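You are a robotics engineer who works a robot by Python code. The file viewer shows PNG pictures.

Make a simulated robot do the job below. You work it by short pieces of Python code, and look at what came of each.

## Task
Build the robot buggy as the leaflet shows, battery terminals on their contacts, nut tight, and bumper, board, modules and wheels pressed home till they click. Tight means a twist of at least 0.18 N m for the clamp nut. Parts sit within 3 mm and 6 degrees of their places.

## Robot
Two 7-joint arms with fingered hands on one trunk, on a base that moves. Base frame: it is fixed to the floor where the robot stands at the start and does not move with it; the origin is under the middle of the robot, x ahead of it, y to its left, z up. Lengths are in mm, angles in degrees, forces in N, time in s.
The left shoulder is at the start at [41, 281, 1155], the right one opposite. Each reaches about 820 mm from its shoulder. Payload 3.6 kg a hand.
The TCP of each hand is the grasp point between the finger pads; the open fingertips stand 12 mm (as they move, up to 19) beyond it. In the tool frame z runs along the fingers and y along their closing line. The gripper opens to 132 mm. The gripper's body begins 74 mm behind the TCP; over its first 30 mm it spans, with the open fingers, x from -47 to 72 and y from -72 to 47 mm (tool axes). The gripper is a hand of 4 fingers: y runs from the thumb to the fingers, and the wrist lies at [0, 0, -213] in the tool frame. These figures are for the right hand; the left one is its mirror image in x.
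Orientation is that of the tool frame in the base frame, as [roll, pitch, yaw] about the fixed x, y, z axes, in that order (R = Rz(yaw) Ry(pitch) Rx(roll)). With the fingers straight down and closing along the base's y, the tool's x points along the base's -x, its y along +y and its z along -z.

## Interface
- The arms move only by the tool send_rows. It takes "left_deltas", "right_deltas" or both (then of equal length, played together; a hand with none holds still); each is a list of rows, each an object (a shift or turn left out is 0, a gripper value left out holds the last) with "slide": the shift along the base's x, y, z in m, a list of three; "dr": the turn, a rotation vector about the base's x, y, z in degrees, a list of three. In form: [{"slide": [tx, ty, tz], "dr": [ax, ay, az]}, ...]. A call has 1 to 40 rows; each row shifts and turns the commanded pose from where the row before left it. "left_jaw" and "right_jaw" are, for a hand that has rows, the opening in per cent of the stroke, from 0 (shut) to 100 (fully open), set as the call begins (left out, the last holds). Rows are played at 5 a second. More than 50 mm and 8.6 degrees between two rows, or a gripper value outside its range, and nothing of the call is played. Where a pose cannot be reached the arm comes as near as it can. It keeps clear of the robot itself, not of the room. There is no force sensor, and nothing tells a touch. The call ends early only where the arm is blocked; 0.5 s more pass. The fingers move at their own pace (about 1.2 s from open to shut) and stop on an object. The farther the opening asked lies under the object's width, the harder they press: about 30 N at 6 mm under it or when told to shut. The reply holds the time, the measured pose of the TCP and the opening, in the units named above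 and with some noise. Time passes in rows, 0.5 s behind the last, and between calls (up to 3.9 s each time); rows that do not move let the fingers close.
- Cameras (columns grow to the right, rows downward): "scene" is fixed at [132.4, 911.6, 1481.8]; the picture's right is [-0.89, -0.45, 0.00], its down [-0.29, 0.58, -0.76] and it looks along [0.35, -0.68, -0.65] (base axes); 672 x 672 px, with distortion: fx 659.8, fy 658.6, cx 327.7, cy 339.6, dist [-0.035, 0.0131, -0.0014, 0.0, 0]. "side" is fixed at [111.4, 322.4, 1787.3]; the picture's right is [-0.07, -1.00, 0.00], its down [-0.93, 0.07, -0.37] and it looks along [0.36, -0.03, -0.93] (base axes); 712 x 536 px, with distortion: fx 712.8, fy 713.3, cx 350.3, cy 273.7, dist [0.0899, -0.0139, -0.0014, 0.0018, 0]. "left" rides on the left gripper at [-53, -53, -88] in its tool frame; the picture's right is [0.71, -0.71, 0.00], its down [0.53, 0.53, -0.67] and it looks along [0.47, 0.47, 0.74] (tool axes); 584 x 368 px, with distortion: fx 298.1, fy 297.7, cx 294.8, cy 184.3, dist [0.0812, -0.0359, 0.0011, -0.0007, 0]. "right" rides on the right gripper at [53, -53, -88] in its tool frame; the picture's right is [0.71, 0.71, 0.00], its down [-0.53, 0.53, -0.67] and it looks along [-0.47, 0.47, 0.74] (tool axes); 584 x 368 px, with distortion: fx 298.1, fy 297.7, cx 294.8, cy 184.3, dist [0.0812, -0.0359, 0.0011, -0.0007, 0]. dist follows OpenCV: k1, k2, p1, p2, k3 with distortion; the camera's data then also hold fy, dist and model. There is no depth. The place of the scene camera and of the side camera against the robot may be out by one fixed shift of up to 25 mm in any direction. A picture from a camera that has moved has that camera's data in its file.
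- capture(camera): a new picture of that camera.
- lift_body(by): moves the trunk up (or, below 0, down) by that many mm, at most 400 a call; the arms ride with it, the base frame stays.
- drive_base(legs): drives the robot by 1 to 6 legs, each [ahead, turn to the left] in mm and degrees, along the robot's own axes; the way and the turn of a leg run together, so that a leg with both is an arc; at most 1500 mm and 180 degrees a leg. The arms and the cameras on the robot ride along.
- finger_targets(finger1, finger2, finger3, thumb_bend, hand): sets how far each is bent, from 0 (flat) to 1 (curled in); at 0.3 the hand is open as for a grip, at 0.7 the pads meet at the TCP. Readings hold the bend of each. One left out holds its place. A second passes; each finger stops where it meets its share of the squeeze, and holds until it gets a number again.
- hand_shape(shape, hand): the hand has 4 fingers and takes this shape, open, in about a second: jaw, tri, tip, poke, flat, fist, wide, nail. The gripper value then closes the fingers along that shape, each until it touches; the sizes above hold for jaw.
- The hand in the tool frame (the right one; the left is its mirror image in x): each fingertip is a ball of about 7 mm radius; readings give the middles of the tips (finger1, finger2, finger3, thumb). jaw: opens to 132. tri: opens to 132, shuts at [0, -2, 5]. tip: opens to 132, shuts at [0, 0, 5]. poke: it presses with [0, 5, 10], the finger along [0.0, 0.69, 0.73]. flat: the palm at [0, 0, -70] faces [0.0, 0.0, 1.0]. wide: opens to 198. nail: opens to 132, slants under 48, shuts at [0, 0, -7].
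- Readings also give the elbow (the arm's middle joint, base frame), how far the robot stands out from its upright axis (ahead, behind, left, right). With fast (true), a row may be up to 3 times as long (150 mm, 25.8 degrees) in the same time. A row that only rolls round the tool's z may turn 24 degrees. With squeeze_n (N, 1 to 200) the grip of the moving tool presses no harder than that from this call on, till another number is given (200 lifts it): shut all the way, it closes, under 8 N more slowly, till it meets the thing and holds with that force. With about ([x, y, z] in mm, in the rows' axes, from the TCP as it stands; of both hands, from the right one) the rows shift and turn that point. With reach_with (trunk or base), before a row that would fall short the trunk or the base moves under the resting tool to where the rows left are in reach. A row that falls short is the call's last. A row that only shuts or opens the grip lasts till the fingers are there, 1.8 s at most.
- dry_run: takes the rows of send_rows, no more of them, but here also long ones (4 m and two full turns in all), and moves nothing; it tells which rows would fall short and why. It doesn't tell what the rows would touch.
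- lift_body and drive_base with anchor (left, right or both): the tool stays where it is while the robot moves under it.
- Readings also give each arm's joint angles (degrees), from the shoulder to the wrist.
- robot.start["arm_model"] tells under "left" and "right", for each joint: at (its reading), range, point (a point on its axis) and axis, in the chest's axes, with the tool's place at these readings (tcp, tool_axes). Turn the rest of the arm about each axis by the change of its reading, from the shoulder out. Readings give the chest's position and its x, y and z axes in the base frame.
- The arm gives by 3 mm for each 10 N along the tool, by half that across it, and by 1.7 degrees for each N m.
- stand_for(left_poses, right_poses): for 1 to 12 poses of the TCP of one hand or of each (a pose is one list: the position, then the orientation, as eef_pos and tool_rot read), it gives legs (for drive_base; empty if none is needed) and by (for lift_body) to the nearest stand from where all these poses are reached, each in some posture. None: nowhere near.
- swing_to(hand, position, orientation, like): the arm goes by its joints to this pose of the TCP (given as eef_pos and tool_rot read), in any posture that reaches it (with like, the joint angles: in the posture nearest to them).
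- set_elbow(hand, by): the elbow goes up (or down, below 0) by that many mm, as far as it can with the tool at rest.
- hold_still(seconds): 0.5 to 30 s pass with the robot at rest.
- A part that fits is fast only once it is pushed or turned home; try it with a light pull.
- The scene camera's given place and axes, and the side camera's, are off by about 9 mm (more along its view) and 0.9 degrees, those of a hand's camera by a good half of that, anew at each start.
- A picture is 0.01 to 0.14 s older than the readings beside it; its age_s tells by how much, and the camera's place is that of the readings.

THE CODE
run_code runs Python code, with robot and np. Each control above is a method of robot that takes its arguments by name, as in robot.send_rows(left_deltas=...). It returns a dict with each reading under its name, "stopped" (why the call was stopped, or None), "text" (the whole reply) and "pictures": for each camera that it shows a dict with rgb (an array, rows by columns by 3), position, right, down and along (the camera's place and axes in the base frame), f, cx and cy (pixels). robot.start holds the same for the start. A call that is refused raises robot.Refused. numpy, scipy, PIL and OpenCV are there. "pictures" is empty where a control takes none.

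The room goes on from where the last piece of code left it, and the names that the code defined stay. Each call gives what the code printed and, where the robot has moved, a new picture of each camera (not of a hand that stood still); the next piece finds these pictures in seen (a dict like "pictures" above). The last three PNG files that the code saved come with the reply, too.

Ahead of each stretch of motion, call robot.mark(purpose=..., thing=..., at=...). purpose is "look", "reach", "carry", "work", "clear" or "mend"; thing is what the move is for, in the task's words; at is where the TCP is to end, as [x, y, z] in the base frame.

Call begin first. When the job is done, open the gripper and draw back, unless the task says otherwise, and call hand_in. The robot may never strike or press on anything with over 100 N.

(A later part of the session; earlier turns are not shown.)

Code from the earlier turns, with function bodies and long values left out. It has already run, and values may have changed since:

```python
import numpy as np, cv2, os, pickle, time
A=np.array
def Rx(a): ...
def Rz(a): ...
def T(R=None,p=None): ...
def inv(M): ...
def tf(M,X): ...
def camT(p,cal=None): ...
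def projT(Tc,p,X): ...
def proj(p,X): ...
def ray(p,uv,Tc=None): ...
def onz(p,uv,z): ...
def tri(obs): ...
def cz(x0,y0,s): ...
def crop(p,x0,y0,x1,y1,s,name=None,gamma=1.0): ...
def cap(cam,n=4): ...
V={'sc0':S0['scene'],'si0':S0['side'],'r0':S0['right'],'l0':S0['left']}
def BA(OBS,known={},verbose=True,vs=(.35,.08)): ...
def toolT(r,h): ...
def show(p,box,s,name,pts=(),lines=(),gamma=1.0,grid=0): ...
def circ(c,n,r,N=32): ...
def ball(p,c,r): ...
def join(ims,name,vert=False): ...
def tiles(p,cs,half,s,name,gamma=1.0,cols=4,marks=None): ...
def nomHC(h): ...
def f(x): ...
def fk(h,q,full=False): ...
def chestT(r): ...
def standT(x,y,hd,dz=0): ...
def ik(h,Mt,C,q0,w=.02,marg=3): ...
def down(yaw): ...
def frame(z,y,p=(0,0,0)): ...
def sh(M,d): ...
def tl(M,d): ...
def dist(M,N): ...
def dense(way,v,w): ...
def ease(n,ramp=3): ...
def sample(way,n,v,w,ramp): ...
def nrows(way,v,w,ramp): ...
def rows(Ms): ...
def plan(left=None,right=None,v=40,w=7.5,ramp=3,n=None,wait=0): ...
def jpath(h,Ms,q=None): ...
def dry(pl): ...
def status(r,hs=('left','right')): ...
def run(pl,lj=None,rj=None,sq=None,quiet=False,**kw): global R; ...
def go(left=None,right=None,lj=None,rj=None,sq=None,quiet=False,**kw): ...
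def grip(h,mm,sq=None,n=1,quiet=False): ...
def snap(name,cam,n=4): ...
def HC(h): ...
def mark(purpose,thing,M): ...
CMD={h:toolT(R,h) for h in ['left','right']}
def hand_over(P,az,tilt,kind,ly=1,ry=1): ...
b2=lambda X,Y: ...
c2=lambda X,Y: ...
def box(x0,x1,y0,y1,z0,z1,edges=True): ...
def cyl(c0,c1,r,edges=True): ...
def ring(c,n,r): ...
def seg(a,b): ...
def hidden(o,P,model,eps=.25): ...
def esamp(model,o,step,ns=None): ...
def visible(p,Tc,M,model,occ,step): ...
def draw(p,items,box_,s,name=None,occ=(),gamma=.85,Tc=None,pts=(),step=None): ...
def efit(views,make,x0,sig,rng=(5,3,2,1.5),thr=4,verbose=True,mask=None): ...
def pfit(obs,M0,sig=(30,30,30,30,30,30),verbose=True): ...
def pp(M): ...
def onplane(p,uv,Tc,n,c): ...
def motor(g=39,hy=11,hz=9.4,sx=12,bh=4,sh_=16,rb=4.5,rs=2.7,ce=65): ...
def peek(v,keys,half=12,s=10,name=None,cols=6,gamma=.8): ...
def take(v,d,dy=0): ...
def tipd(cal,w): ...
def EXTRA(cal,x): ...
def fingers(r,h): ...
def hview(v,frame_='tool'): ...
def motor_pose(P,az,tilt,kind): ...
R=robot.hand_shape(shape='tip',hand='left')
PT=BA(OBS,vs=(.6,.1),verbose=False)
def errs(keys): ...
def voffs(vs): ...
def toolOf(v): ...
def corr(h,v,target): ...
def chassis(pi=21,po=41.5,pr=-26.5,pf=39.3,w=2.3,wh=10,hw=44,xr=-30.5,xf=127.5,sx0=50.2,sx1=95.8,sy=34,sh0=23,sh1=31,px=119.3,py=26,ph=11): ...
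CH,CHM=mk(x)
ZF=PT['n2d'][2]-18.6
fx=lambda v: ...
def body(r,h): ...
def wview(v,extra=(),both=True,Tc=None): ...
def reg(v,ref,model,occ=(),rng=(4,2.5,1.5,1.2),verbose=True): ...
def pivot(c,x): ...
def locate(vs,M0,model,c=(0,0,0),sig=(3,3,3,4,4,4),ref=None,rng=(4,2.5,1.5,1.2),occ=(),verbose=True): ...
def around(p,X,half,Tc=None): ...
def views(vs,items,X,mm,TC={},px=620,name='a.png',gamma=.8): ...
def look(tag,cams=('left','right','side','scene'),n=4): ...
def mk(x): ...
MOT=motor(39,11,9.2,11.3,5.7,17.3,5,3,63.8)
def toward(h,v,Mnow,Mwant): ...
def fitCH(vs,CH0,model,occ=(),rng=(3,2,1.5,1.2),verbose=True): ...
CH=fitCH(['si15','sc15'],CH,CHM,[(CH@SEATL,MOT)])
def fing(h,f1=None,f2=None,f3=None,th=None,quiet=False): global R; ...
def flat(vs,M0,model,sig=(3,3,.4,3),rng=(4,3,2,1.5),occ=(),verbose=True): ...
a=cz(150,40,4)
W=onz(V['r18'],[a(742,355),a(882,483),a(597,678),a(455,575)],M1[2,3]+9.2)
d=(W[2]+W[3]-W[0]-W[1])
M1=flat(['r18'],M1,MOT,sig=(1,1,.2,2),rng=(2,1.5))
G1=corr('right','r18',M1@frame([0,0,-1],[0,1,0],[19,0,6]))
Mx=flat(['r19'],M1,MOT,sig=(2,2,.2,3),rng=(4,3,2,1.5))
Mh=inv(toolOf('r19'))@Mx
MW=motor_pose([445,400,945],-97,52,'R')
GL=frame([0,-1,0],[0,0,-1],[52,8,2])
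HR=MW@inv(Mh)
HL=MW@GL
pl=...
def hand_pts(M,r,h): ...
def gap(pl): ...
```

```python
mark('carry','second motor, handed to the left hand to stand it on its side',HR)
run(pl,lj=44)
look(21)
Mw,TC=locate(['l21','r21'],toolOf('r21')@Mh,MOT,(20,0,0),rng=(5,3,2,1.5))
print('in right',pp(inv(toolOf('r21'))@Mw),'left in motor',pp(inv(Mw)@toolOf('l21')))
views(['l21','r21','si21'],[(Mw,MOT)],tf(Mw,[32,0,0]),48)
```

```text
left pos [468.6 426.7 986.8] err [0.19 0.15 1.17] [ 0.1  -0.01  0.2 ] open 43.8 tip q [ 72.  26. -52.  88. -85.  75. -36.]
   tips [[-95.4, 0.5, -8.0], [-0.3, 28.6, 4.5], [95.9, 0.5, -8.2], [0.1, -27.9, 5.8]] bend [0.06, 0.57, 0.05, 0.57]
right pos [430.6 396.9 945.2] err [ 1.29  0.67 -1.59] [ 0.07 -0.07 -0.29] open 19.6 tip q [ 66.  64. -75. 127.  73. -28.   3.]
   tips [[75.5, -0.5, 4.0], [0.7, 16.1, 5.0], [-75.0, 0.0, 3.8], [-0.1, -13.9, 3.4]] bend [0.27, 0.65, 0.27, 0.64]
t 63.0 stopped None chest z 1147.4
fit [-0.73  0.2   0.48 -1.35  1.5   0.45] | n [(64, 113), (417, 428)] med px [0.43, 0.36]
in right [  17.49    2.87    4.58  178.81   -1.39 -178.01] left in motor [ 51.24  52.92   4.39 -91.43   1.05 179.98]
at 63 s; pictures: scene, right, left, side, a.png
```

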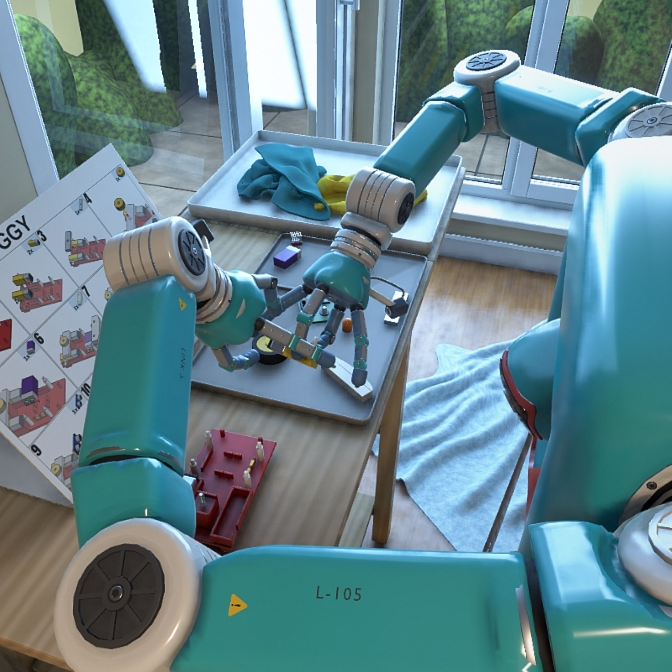

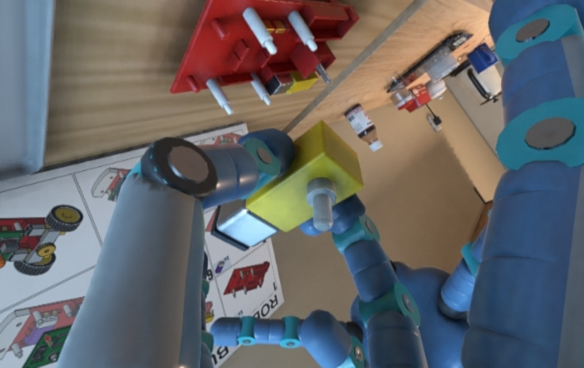

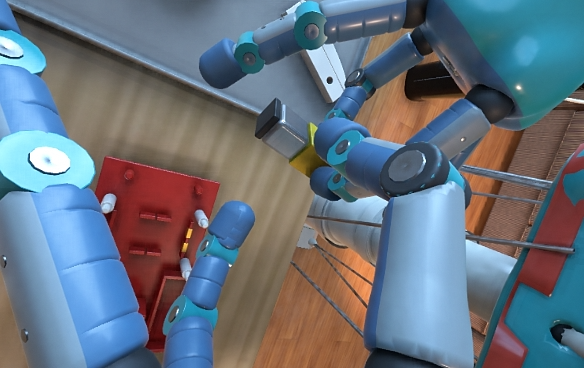

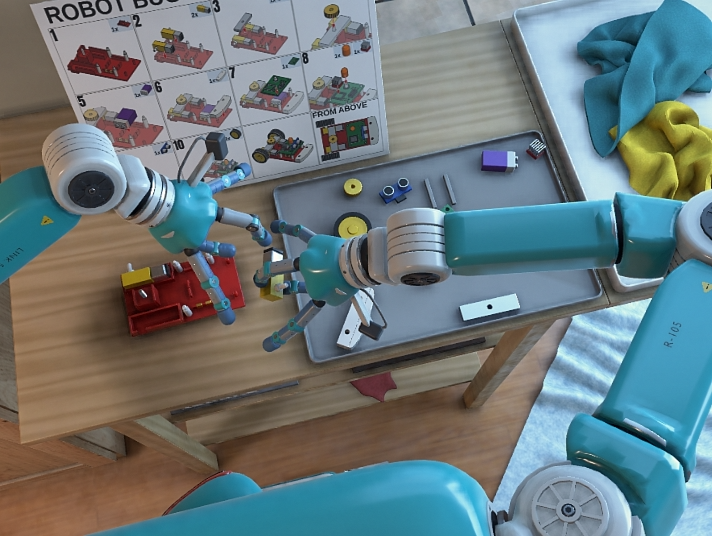

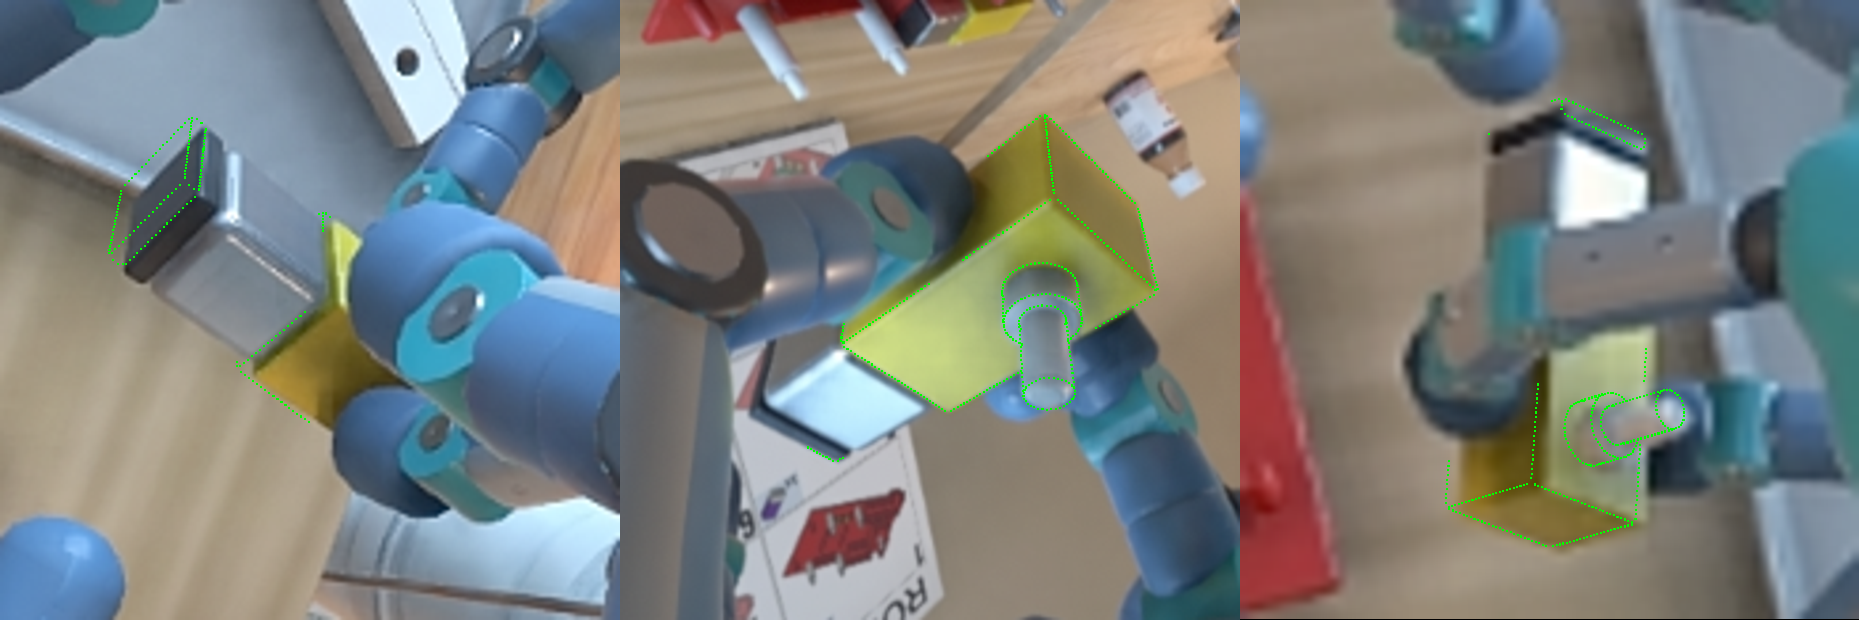

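```python
lib7=r'''
def locate(vs,M0,model,c=(0,0,0),sig=(3,3,3,4,4,4),ref=None,rng=(4,2.5,1.5,1.2),occ=(),verbose=True,vsig=None,mask=None):
    TC={}
    for v in vs: TC[v]=reg(v,ref[0],ref[1],[(M0,model)]+list(occ),verbose=verbose) if ref is not None else camT(V[v])
    oc=list(occ)+([ref] if ref is not None else [])
    if vsig is None: vsig=.1 if ref is not None else .5
    vv=[v for v in vs for k in range(1 if V[v]['cam'] in('left','right') else 3)]
    def mk(x):
        M=M0@pivot(c,x[:6]); return [(sh(M,x[6+3*vs.index(v):9+3*vs.index(v)]),model) for v in vv]
    x=efit([wview(v,oc,Tc=TC[v]) for v in vv],mk,np.zeros(6+3*len(vs)),np.r_[sig,np.ones(3*len(vs))*vsig*.3],rng=rng,verbose=verbose,mask=(lambda i,uv,P:mask(vv[i],uv,P)) if mask else None)
    for i,v in enumerate(vs): TC[v]=sh(TC[v],-x[6+3*i:9+3*i])
    return M0@pivot(c,x[:6]),TC
def toolIn(TC,v): return TC[v]@inv(HC(V[v]['cam']))
def corr2(h,v,TC,target): return target@inv(toolIn(TC,v))@V[v]['cmd'][h]
'''
open('/workdir/lib.py','a').write(lib7); exec(lib7)
Mw,TC=locate(['l21','r21','si21'],sh(Mw,[-1.5,-1.5,0]),MOT,(20,0,0),rng=(7,5,3,2,1.5),vsig=.8)
print('in right',pp(inv(toolIn(TC,'r21'))@Mw),'left in motor',pp(inv(Mw)@toolIn(TC,'l21')))
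views(['l21','r21','si21'],[(Mw,MOT)],tf(Mw,[32,0,0]),48,TC)
```

```text
fit [ 0.14  0.69 -0.53  0.09  0.41  0.55 -0.98  0.37  0.32  1.04  0.33 -0.13 -0.06 -0.7  -0.19] | n [(94, 105), (416, 431), (118, 120), (118, 120), (118, 120)] med px [0.17, 0.39, 0.27, 0.27, 0.27]
in right [  17.69    2.52    4.11  178.92   -1.82 -178.55] left in motor [ 53.93  52.55   3.82 -91.34   1.47 179.43]
at 63 s; pictures: a.png
```

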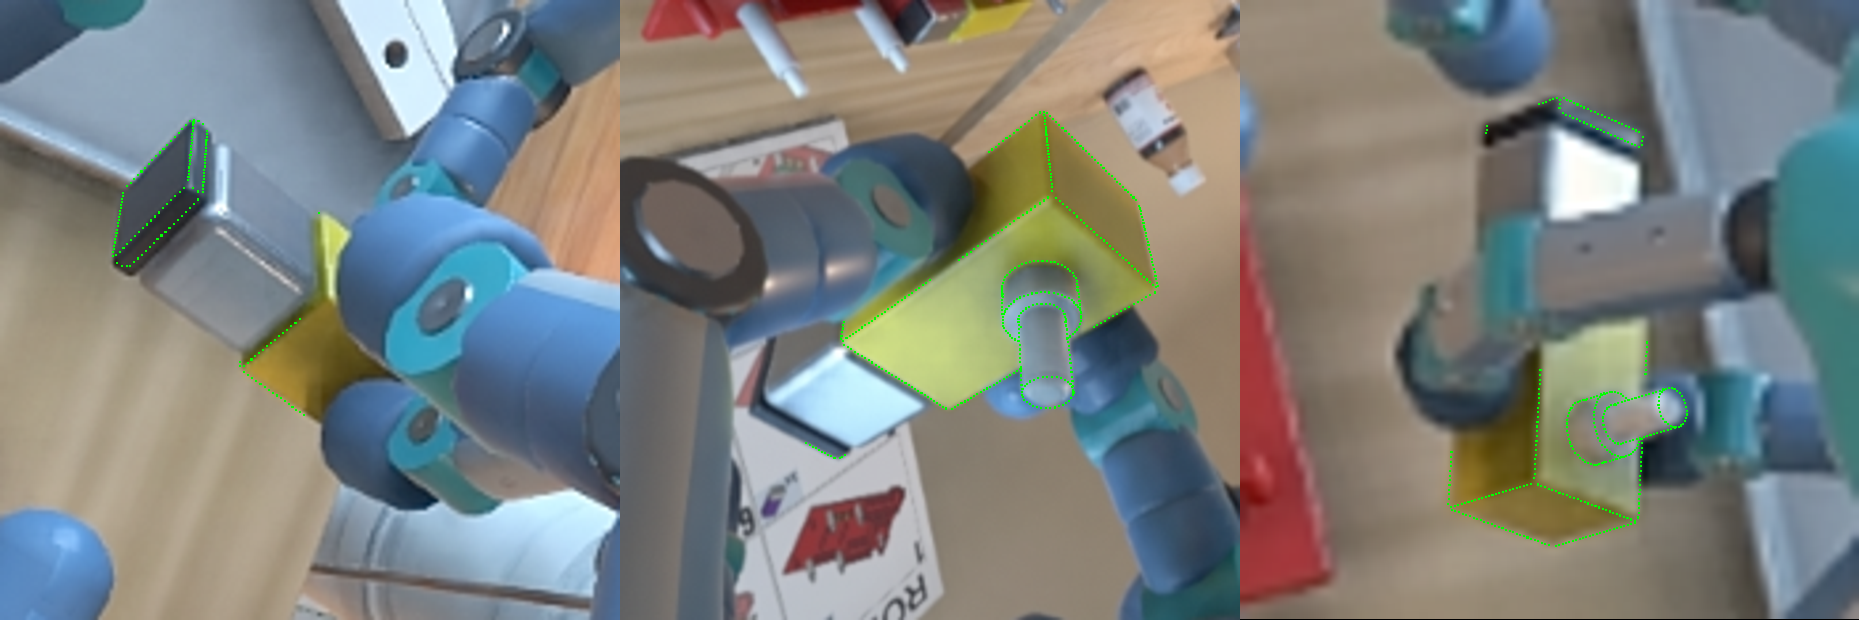

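```python
HL=corr2('left','l21',TC,Mw@GL)
mark('reach','second motor in the right hand',HL)
go(left=HL,v=14,quiet=True)
grip('left',0,sq=18)
look(22,('left',))
fing('left',f1=0,f3=0)
look(23,('left','right'))
join([crop(V['l22'],170,60,420,290,3),crop(V['l23'],170,60,420,290,3)],'a.png')
```

```text
left pos [464.5 400.2 949.8] err [ 0.69  0.07 -0.13] [ 0.23 -0.1   0.1 ] open 14.7 tip q [ 69.  23. -54.  87. -89.  71. -35.]
   tips [[-89.3, -0.2, -3.2], [-0.2, 12.8, 5.5], [89.0, -0.6, -2.7], [0.6, -11.6, 3.8]] bend [0.13, 0.66, 0.13, 0.66]
t 66.3 stopped None chest z 1147.4
left pos [464.5 400.2 949.9] err [ 0.69  0.07 -0.03] [ 0.23 -0.1   0.1 ] open 80.2 fingers q [ 69.  23. -54.  87. -89.  71. -35.]
   tips [[-93.1, 0.3, -6.9], [-0.2, 12.8, 5.5], [98.1, 0.3, -10.4], [0.6, -11.6, 3.8]] bend [0.07, 0.66, 0.0, 0.66]
t 67.3 stopped None chest z 1147.4
at 67 s; pictures: scene, left, side, a.png
```

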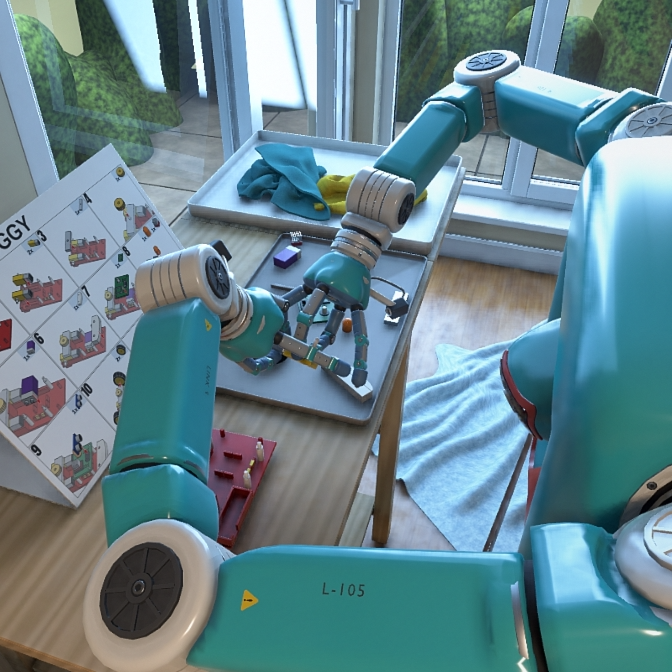

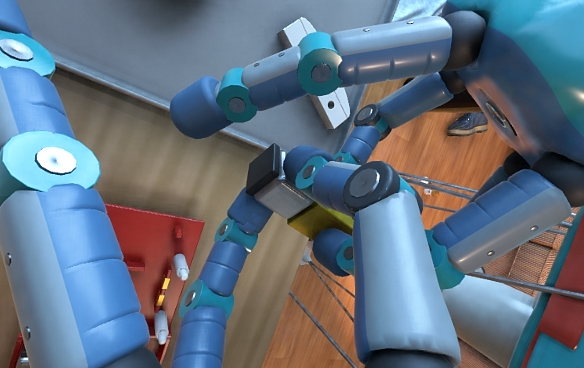

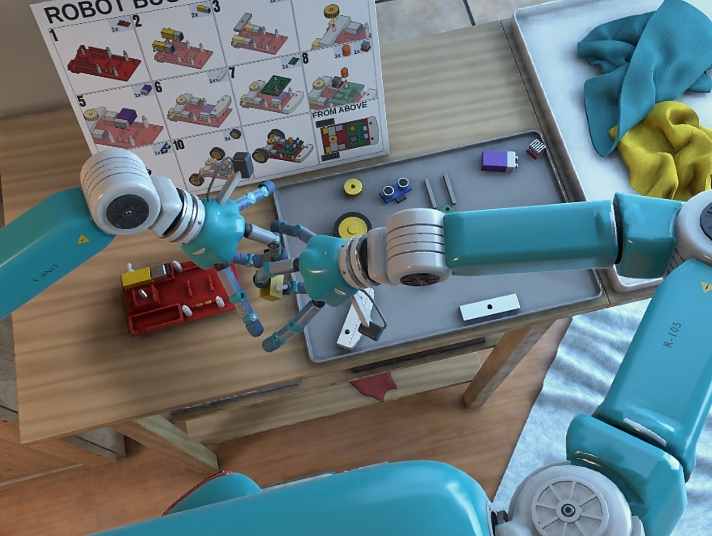

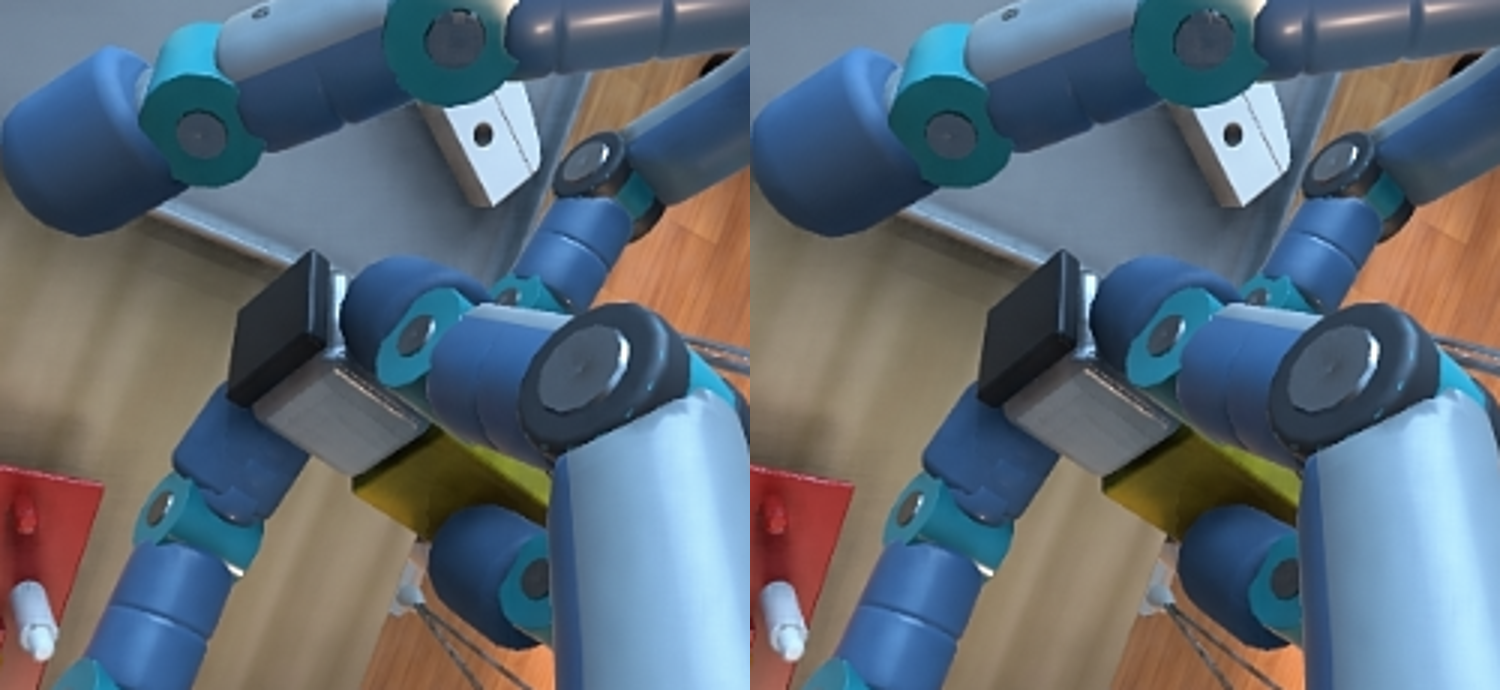

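```python
mark('clear','second motor',tl(CMD['right'],[0,0,-60]))
grip('right',40,quiet=True); status(R,('left',))
look(24,('left','right','side'))
Mw,TC=locate(['l24','r24','si24'],Mw,MOT,(45,0,0),rng=(6,4,3,2,1.5),vsig=.8)
Ml=inv(toolIn(TC,'l24'))@Mw; print('left in motor',pp(inv(Ml)))
views(['l24','r24','si24'],[(Mw,MOT)],tf(Mw,[32,0,0]),48,TC)
def bar(l=41,w=11,t=8.3,r=3.3): return [box(-w,w,-l,l,0,t),ring([0,0,t],[0,0,1],r)]
d=PT['barD']-PT['barA']+PT['barC']-PT['barB']; B0=T(Rz(np.degrees(np.arctan2(d[1],d[0]))-90),[*PT['bar'][:2],ZF])
x=efit([wview(v) for v in ['r4','r5','r7','r12','si3','sc3']],lambda x:(B0@T(Rz(x[3]),x[:3]),bar(*x[4:])),[0,0,0,0,41,11,8.3,3.3],[1,1,1,1,1,1,1,1],rng=(3,2,1.5))
BW=B0@T(Rz(x[3]),x[:3]); BAR=bar(*x[4:]); BP=x[4:]; print(pp(BW))
```

```text
left pos [464.7 400.3 950.2] err [0.89 0.17 0.27] [ 0.23 -0.1   0.1 ] open 80.2 fingers q [ 69.  23. -54.  87. -89.  71. -35.]
   tips [[-93.1, 0.3, -6.9], [-0.2, 12.8, 5.5], [98.4, 1.0, -11.6], [0.6, -11.6, 3.8]] bend [0.07, 0.66, 0.0, 0.66]
t 68.8 stopped None chest z 1147.4
fit [ 0.13  1.44  0.48  0.   -1.25  1.8  -0.9   0.2   0.53  1.05  0.85 -0.33 -0.15 -1.04 -0.19] | n [(126, 141), (485, 500), (107, 108), (107, 108), (107, 108)] med px [0.3, 0.35, 0.25, 0.25, 0.25]
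left in motor [ 52.75   7.46   1.2  -89.99  -1.04 177.98]
fit [-0.41 -0.22  0.25 -0.13 41.11 11.09  7.93  3.14] | n [(90, 91), (237, 254), (182, 187), (189, 190), (109, 119), (105, 106)] med px [0.09, 0.18, 0.12, 0.59, 0.19, 0.16]
[417.98 106.59 813.31   0.     0.     8.88]
at 69 s; pictures: scene, right, side, a.png
```

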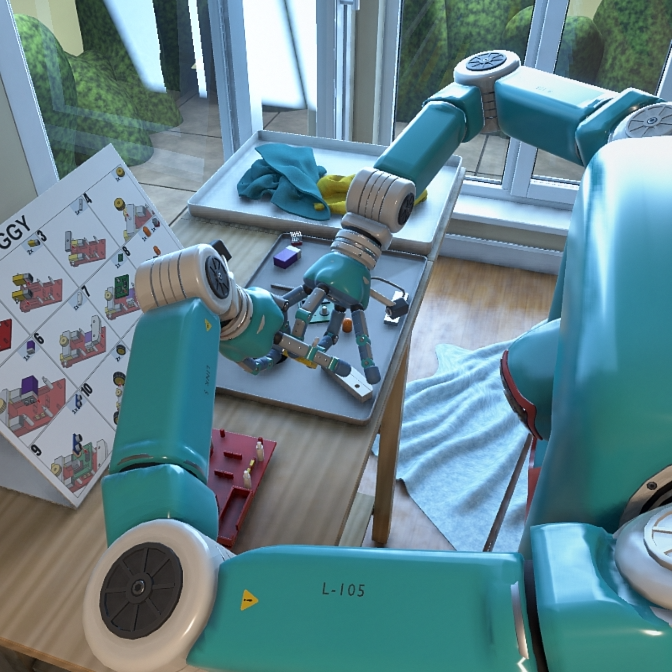

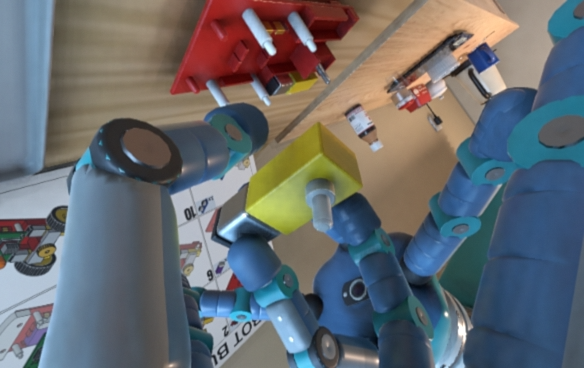

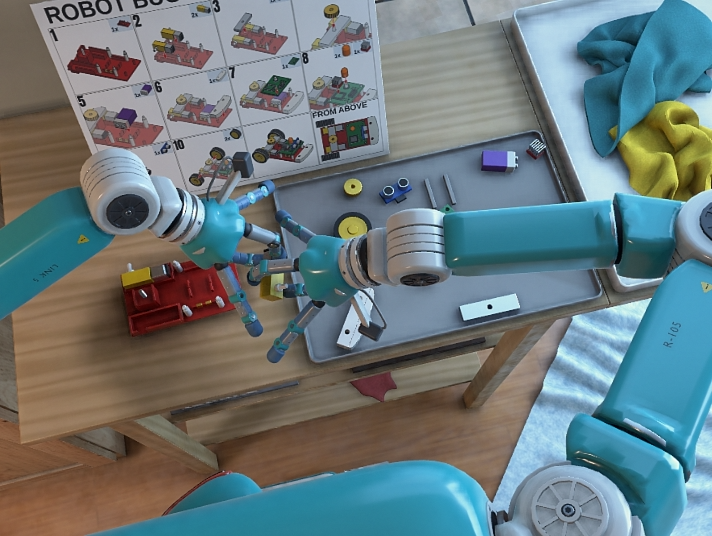

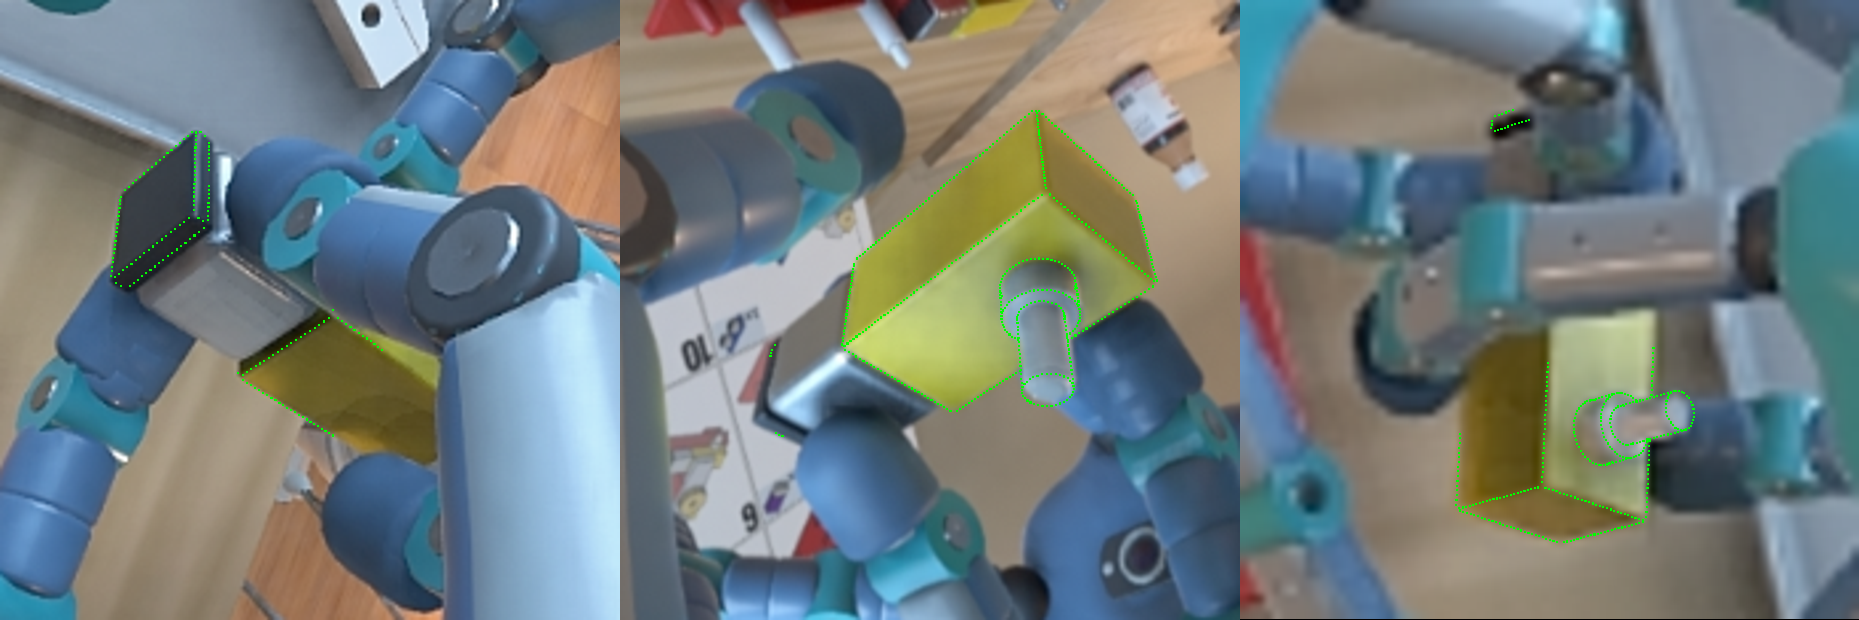

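```python
SEATR=T(np.stack([[1,0,0],[0,0,1],[0,-1,0]],1),[-25.7,-31.3,11])
PL=CH@SEATR@inv(Ml); print(pp(PL))
GB=BW@frame([0,0,-1],[0,1,0],[0,0,12])
pl=plan(right=[tl(CMD['right'],[0,0,-75]),sh(GB,[0,0,55])],v=34,w=6)
n=len(pl['right'])-1; nl=max(n-5,nrows([CMD['left'],sh(PL,[5,-30,70]),sh(PL,[0,0,30])],30,7,3))
pl['left']=[CMD['left']]*5+sample([CMD['left'],sh(PL,[5,-30,70]),sh(PL,[0,0,30])],nl,30,7,3); pl['right']+=[pl['right'][-1]]*(nl+5-n)
print(n,nl); print(jpath('left',pl['left'])[::4].round(0)); print(jpath('right',pl['right'])[::4].round(0)); gap(pl)
```

```text
[437.6  549.16 843.95 179.98  -2.02 102.59]
14 16
[[  69.   23.  -54.   87.  -89.   70.  -35.    0.]
 [  69.   23.  -54.   87.  -89.   70.  -35.    0.]
 [  71.   23.  -56.   85.  -87.   76.  -46.    0.]
 [  76.   24.  -60.   84.  -88.   86.  -68.    0.]
 [  79.   26.  -67.   90.  -93.   92.  -86.    0.]
 [  76.   31.  -72.   98. -101.   90.  -96.    0.]]
[[ 67.  64. -75. 127.  74. -29.   3.   0.]
 [ 68.  80. -71. 133.  97. -31. -16.   0.]
 [ 69.  87. -75. 131.  99. -51. -29.   0.]
 [ 69.  88. -81. 129.  88. -66. -34.   0.]
 [ 69.  88. -83. 128.  85. -69. -34.   0.]
 [ 69.  88. -83. 128.  85. -69. -34.   0.]]
hand gap [ -1.   3.  11.  18.  33.  53.  78. 102. 129. 158. 189. 214. 225. 232. 236. 239. 245. 252. 259. 273. 284. 289.]
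lowest L [927. 927. 927. 927. 927. 927. 926. 924. 922. 919. 916. 913. 910. 907. 904. 902. 899. 896. 891. 873. 859. 854.]
lowest R [912. 917. 928. 946. 952. 942. 930. 919. 908. 898. 887. 877. 868. 862. 860. 860. 860. 860. 860. 860. 860. 860.]
at 69 s; pictures: none, as the robot has not moved
```

```python
mark('carry','second motor to the near pocket',sh(PL,[0,0,30]))
run(pl)
look(25)
CHM1=CHM+[box(-25.7,13.3,22,40.4,0,22),box(13.3,38,22.5,40,1,21,False)]
Mw,TC=locate(['l25','si25','sc25'],toolOf('l25')@Ml,MOT,(52,0,0),ref=(CH,CHM1),rng=(6,4,2.5,1.5,1.2))
print('motor in chassis',pp(inv(CH)@Mw)); Tl=toolIn(TC,'l25'); print('left in motor',pp(inv(Mw)@Tl)); print('tips',tf(inv(CH)@Tl,R['left_fingertips']))
views(['l25','si25','sc25'],[(Mw,MOT),(CH,CHM1)],tf(Mw,[32,-8,0]),50,TC)
```

```text
right pos [418.2 105.6 877.9] err [ 0.22 -0.99 -2.41] [-0.07 -0.21  0.12] open 40.7 tip q [ 70.  88. -85. 128.  84. -68. -34.]
   tips [[92.8, -0.5, -7.1], [0.3, 26.3, 5.0], [-95.6, -0.9, -10.2], [-0.2, -26.8, 4.8]] bend [0.08, 0.58, 0.06, 0.58]
left pos [436.2 549.1 873.3] err [-1.4  -0.06 -0.65] [0.01 0.33 0.02] open 80.2 fingers q [  76.   32.  -73.   98. -101.   89.  -96.]
   tips [[-93.1, 0.3, -6.9], [-0.2, 12.8, 5.5], [98.4, 1.0, -11.6], [0.6, -11.6, 3.8]] bend [0.07, 0.66, 0.0, 0.66]
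t 73.5 stopped None chest z 1147.5
fit [ 1.2   0.2   0.12 -0.21  0.08 -0.17] | n [(966, 1052)] med px [0.35]
fit [-0.2  -0.07 -0.1   0.    0.   -0.  ] | n [(292, 306)] med px [0.23]
fit [ 0.18  0.    0.09  0.    0.   -0.  ] | n [(90, 97)] med px [0.31]
fit [-0.8  -1.15  0.38  0.08 -0.02  1.8   0.05 -0.02  0.02 -0.01  0.02  0.   -0.04  0.   -0.02] | n [(134, 150), (40, 44), (40, 44), (40, 44), (74, 81), (74, 81), (74, 81)] med px [0.29, 0.38, 0.38, 0.38, 0.27, 0.27, 0.27]
motor in chassis [-25.5  -31.97  37.91  89.85  -1.79  -0.14]
left in motor [ 53.76   8.42   2.06 -90.01  -1.24 175.99]
tips [[121.24 -32.05  51.3 ]
 [ 27.7  -21.35  42.48]
 [-69.92 -34.98  63.4 ]
 [ 27.43 -45.75  44.25]]
at 74 s; pictures: scene, right, left, side, a.png
```

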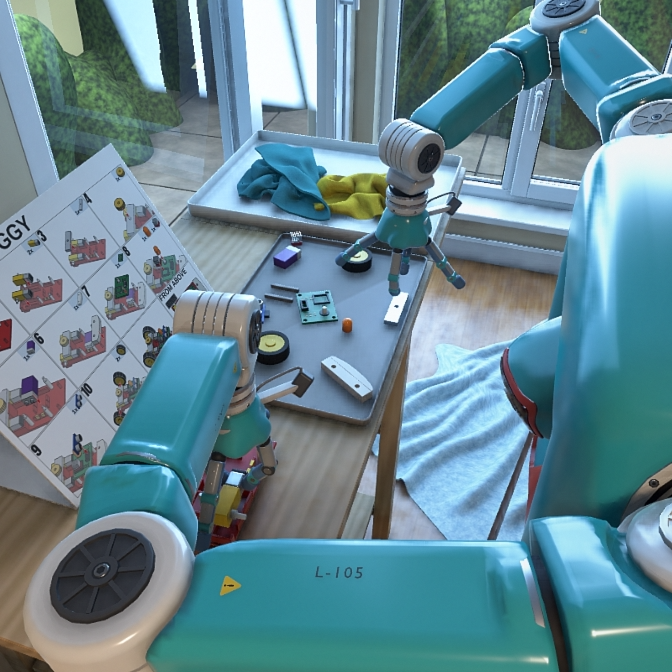

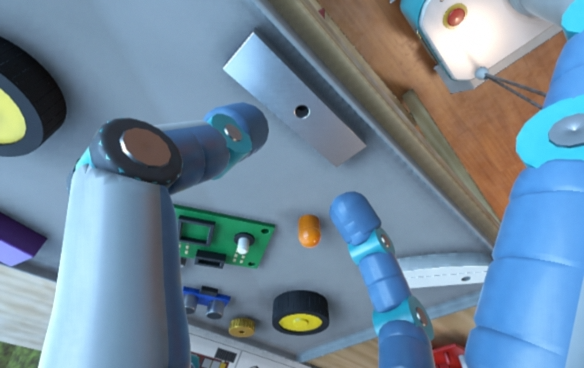

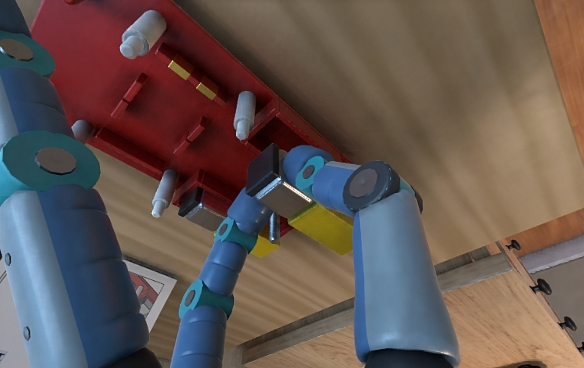

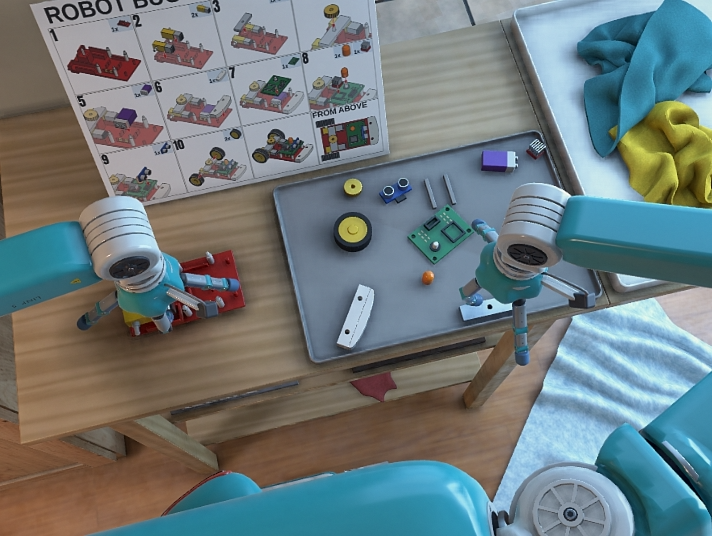

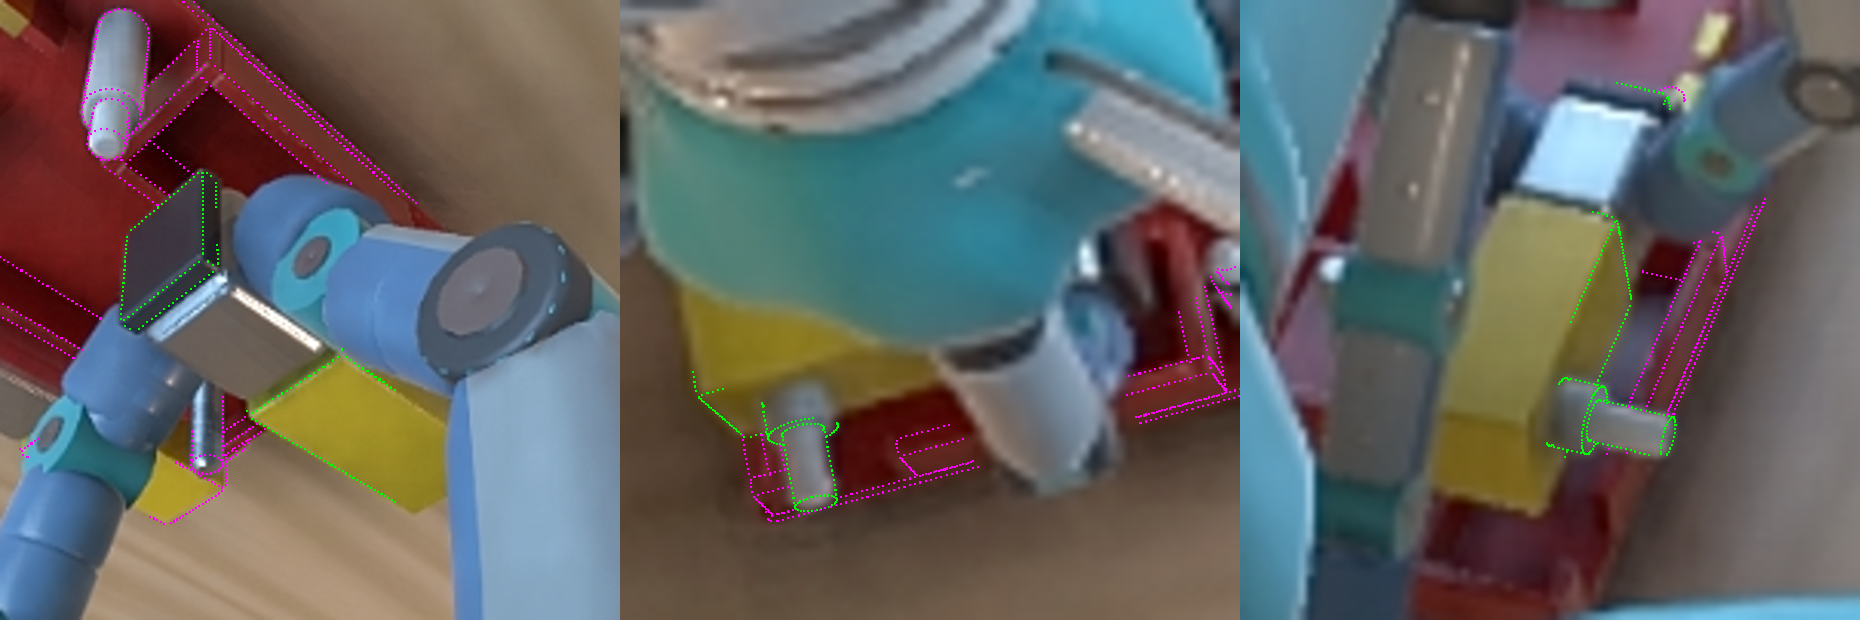

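```python
Ml=inv(Tl)@Mw
PL=toward('left','l25',Mw,CH@SEATR)
mark('carry','second motor into the near pocket',PL)
go(left=[sh(PL,[0,0,19]),sh(PL,[0,0,5])],v=5,w=1,wait=1)
look(26,('left','side','scene'))
Mw,TC=locate(['l26','si26','sc26'],toolOf('l26')@Ml,MOT,(52,0,0),ref=(CH,CHM1),verbose=False)
print('motor in chassis',pp(inv(CH)@Mw)); Tl=toolIn(TC,'l26'); print('left in motor',pp(inv(Mw)@Tl))
views(['l26','si26','sc26'],[(Mw,MOT),(CH,CHM1)],tf(Mw,[32,-8,0]),50,TC)
```

```text
left pos [438.5 550.7 850.8] err [0.12 1.49 0.41] [-0.34  0.14  0.07] open 80.2 fingers q [  74.   30.  -74.   96. -103.   89.  -96.]
   tips [[-93.1, 0.3, -6.9], [-0.2, 12.8, 5.5], [98.4, 1.0, -11.6], [0.6, -11.6, 3.8]] bend [0.07, 0.66, 0.0, 0.66]
t 75.4 stopped None chest z 1147.6
motor in chassis [-26.33 -30.99  17.51  89.99  -0.4    0.23]
left in motor [ 53.75   8.02   1.95 -90.01  -1.16 175.86]
at 75 s; pictures: scene, left, side, a.png
```

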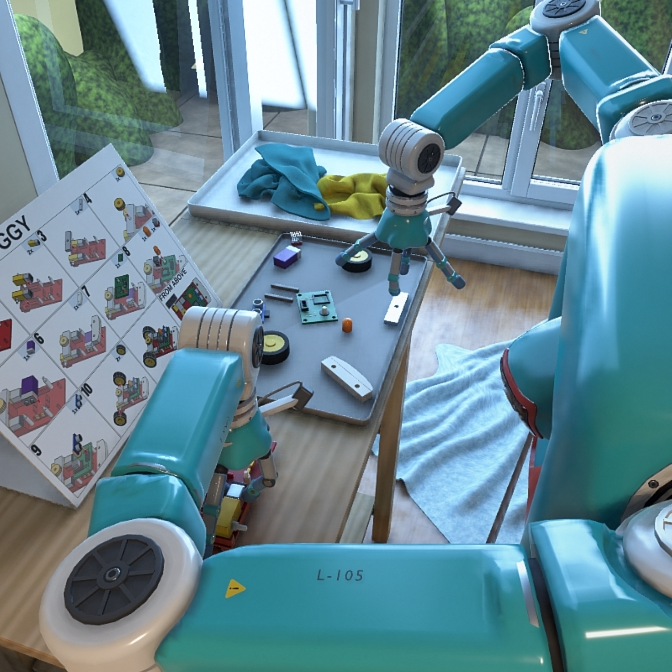

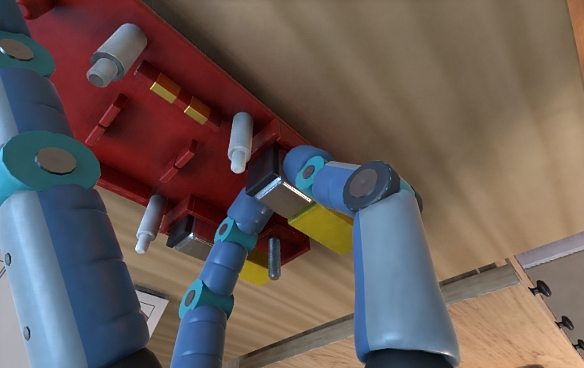

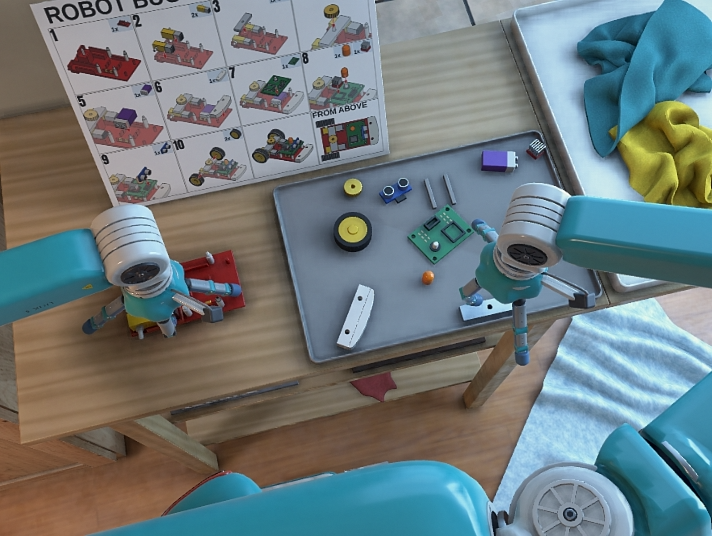

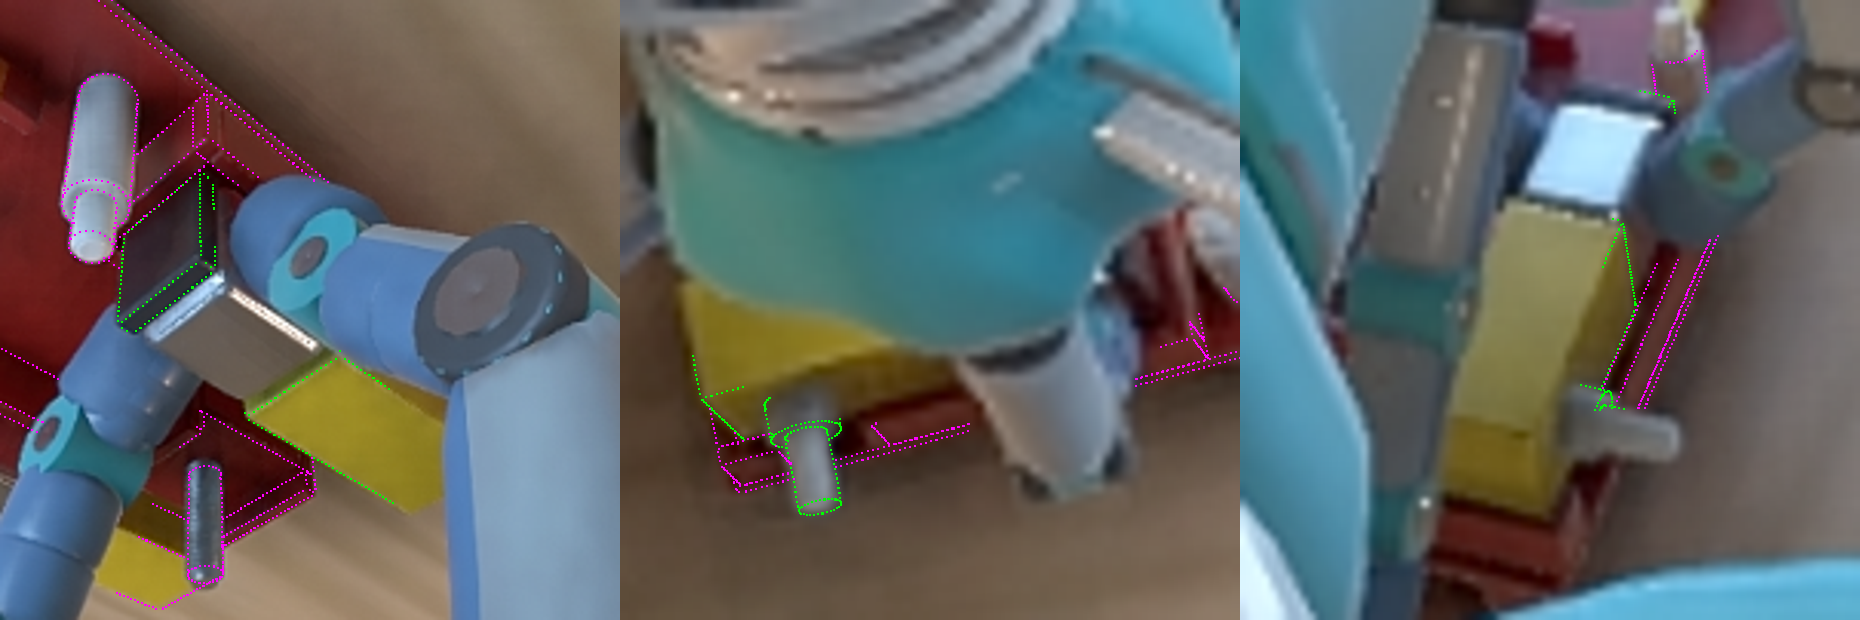

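```python
mark('clear','second motor',sh(CMD['left'],[0,0,60]))
go(left=sh(CMD['left'],[0,0,-1.5]),quiet=True)
grip('left',30,quiet=True)
Bx=flat(['r25'],BW,BAR,sig=(2,2,1,1)); print(pp(Bx),pp(BW))
GB=corr('right','r25',Bx@frame([0,0,-1],[0,1,0],[0,0,13])); print(pp(GB))
mark('reach','clamp bar',GB)
go(left=sh(CMD['left'],[-5,0,62]),right=sh(GB,[0,0,8]),rj=96,v=14,wait=1)
look(27)
Mw,TC=locate(['l27','si27','sc27'],CH@SEATR,MOT,(32,0,0),ref=(CH,CHM1),sig=(1.5,1.5,1.5,2,2,2),verbose=False); print('motor in chassis',pp(inv(CH)@Mw))
views(['l27','si27','sc27'],[(Mw,MOT),(CH,CHM1)],tf(Mw,[32,0,0]),55,TC)
Bx=flat(['r27'],BW,BAR,sig=(2,2,1,1)); print('bar in tool',pp(inv(toolOf('r27'))@Bx))
draw(V['r27'],[(Bx,BAR)],(0,0,584,368),2,'b.png',occ=wview('r27')[2])
```

```text
fit [ 0.51  0.07 -0.56  0.06] | n [(254, 313)] med px [0.16]
[418.49 106.65 812.75   0.     0.     8.94] [417.98 106.59 813.31   0.     0.     8.88]
[ 418.58  108.9   828.07  179.94   -0.06 -171.16]
left pos [433.  549.8 910.8] err [-0.38  0.59 -0.09] [-0.35  0.14  0.17] open 30.4 tip q [ 79.  33. -70. 100. -98.  94. -94.]
   tips [[-96.4, -1.1, -10.1], [-0.2, 20.8, 4.8], [96.3, -0.2, -10.6], [0.4, -21.9, 4.8]] bend [0.06, 0.61, 0.05, 0.6]
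right pos [418.6 109.  834.1] err [ 0.02  0.1  -1.97] [-0.12 -0.29  0.16] open 94.1 tip q [ 65.  84. -87. 126.  78. -64. -32.]
   tips [[92.8, -0.5, -7.1], [0.0, 53.6, 5.0], [-95.6, -0.9, -10.2], [-0.3, -54.0, 4.7]] bend [0.08, 0.41, 0.06, 0.42]
t 79.1 stopped None chest z 1147.6
motor in chassis [-27.59 -30.89   8.23  89.54   0.98   1.55]
fit [ 0.76  0.53 -0.26  0.08] | n [(387, 426)] med px [0.15]
bar in tool [   0.34   -0.61   20.93  179.97   -0.27 -179.97]
at 79 s; pictures: scene, right, left, side, a.png, b.png
```

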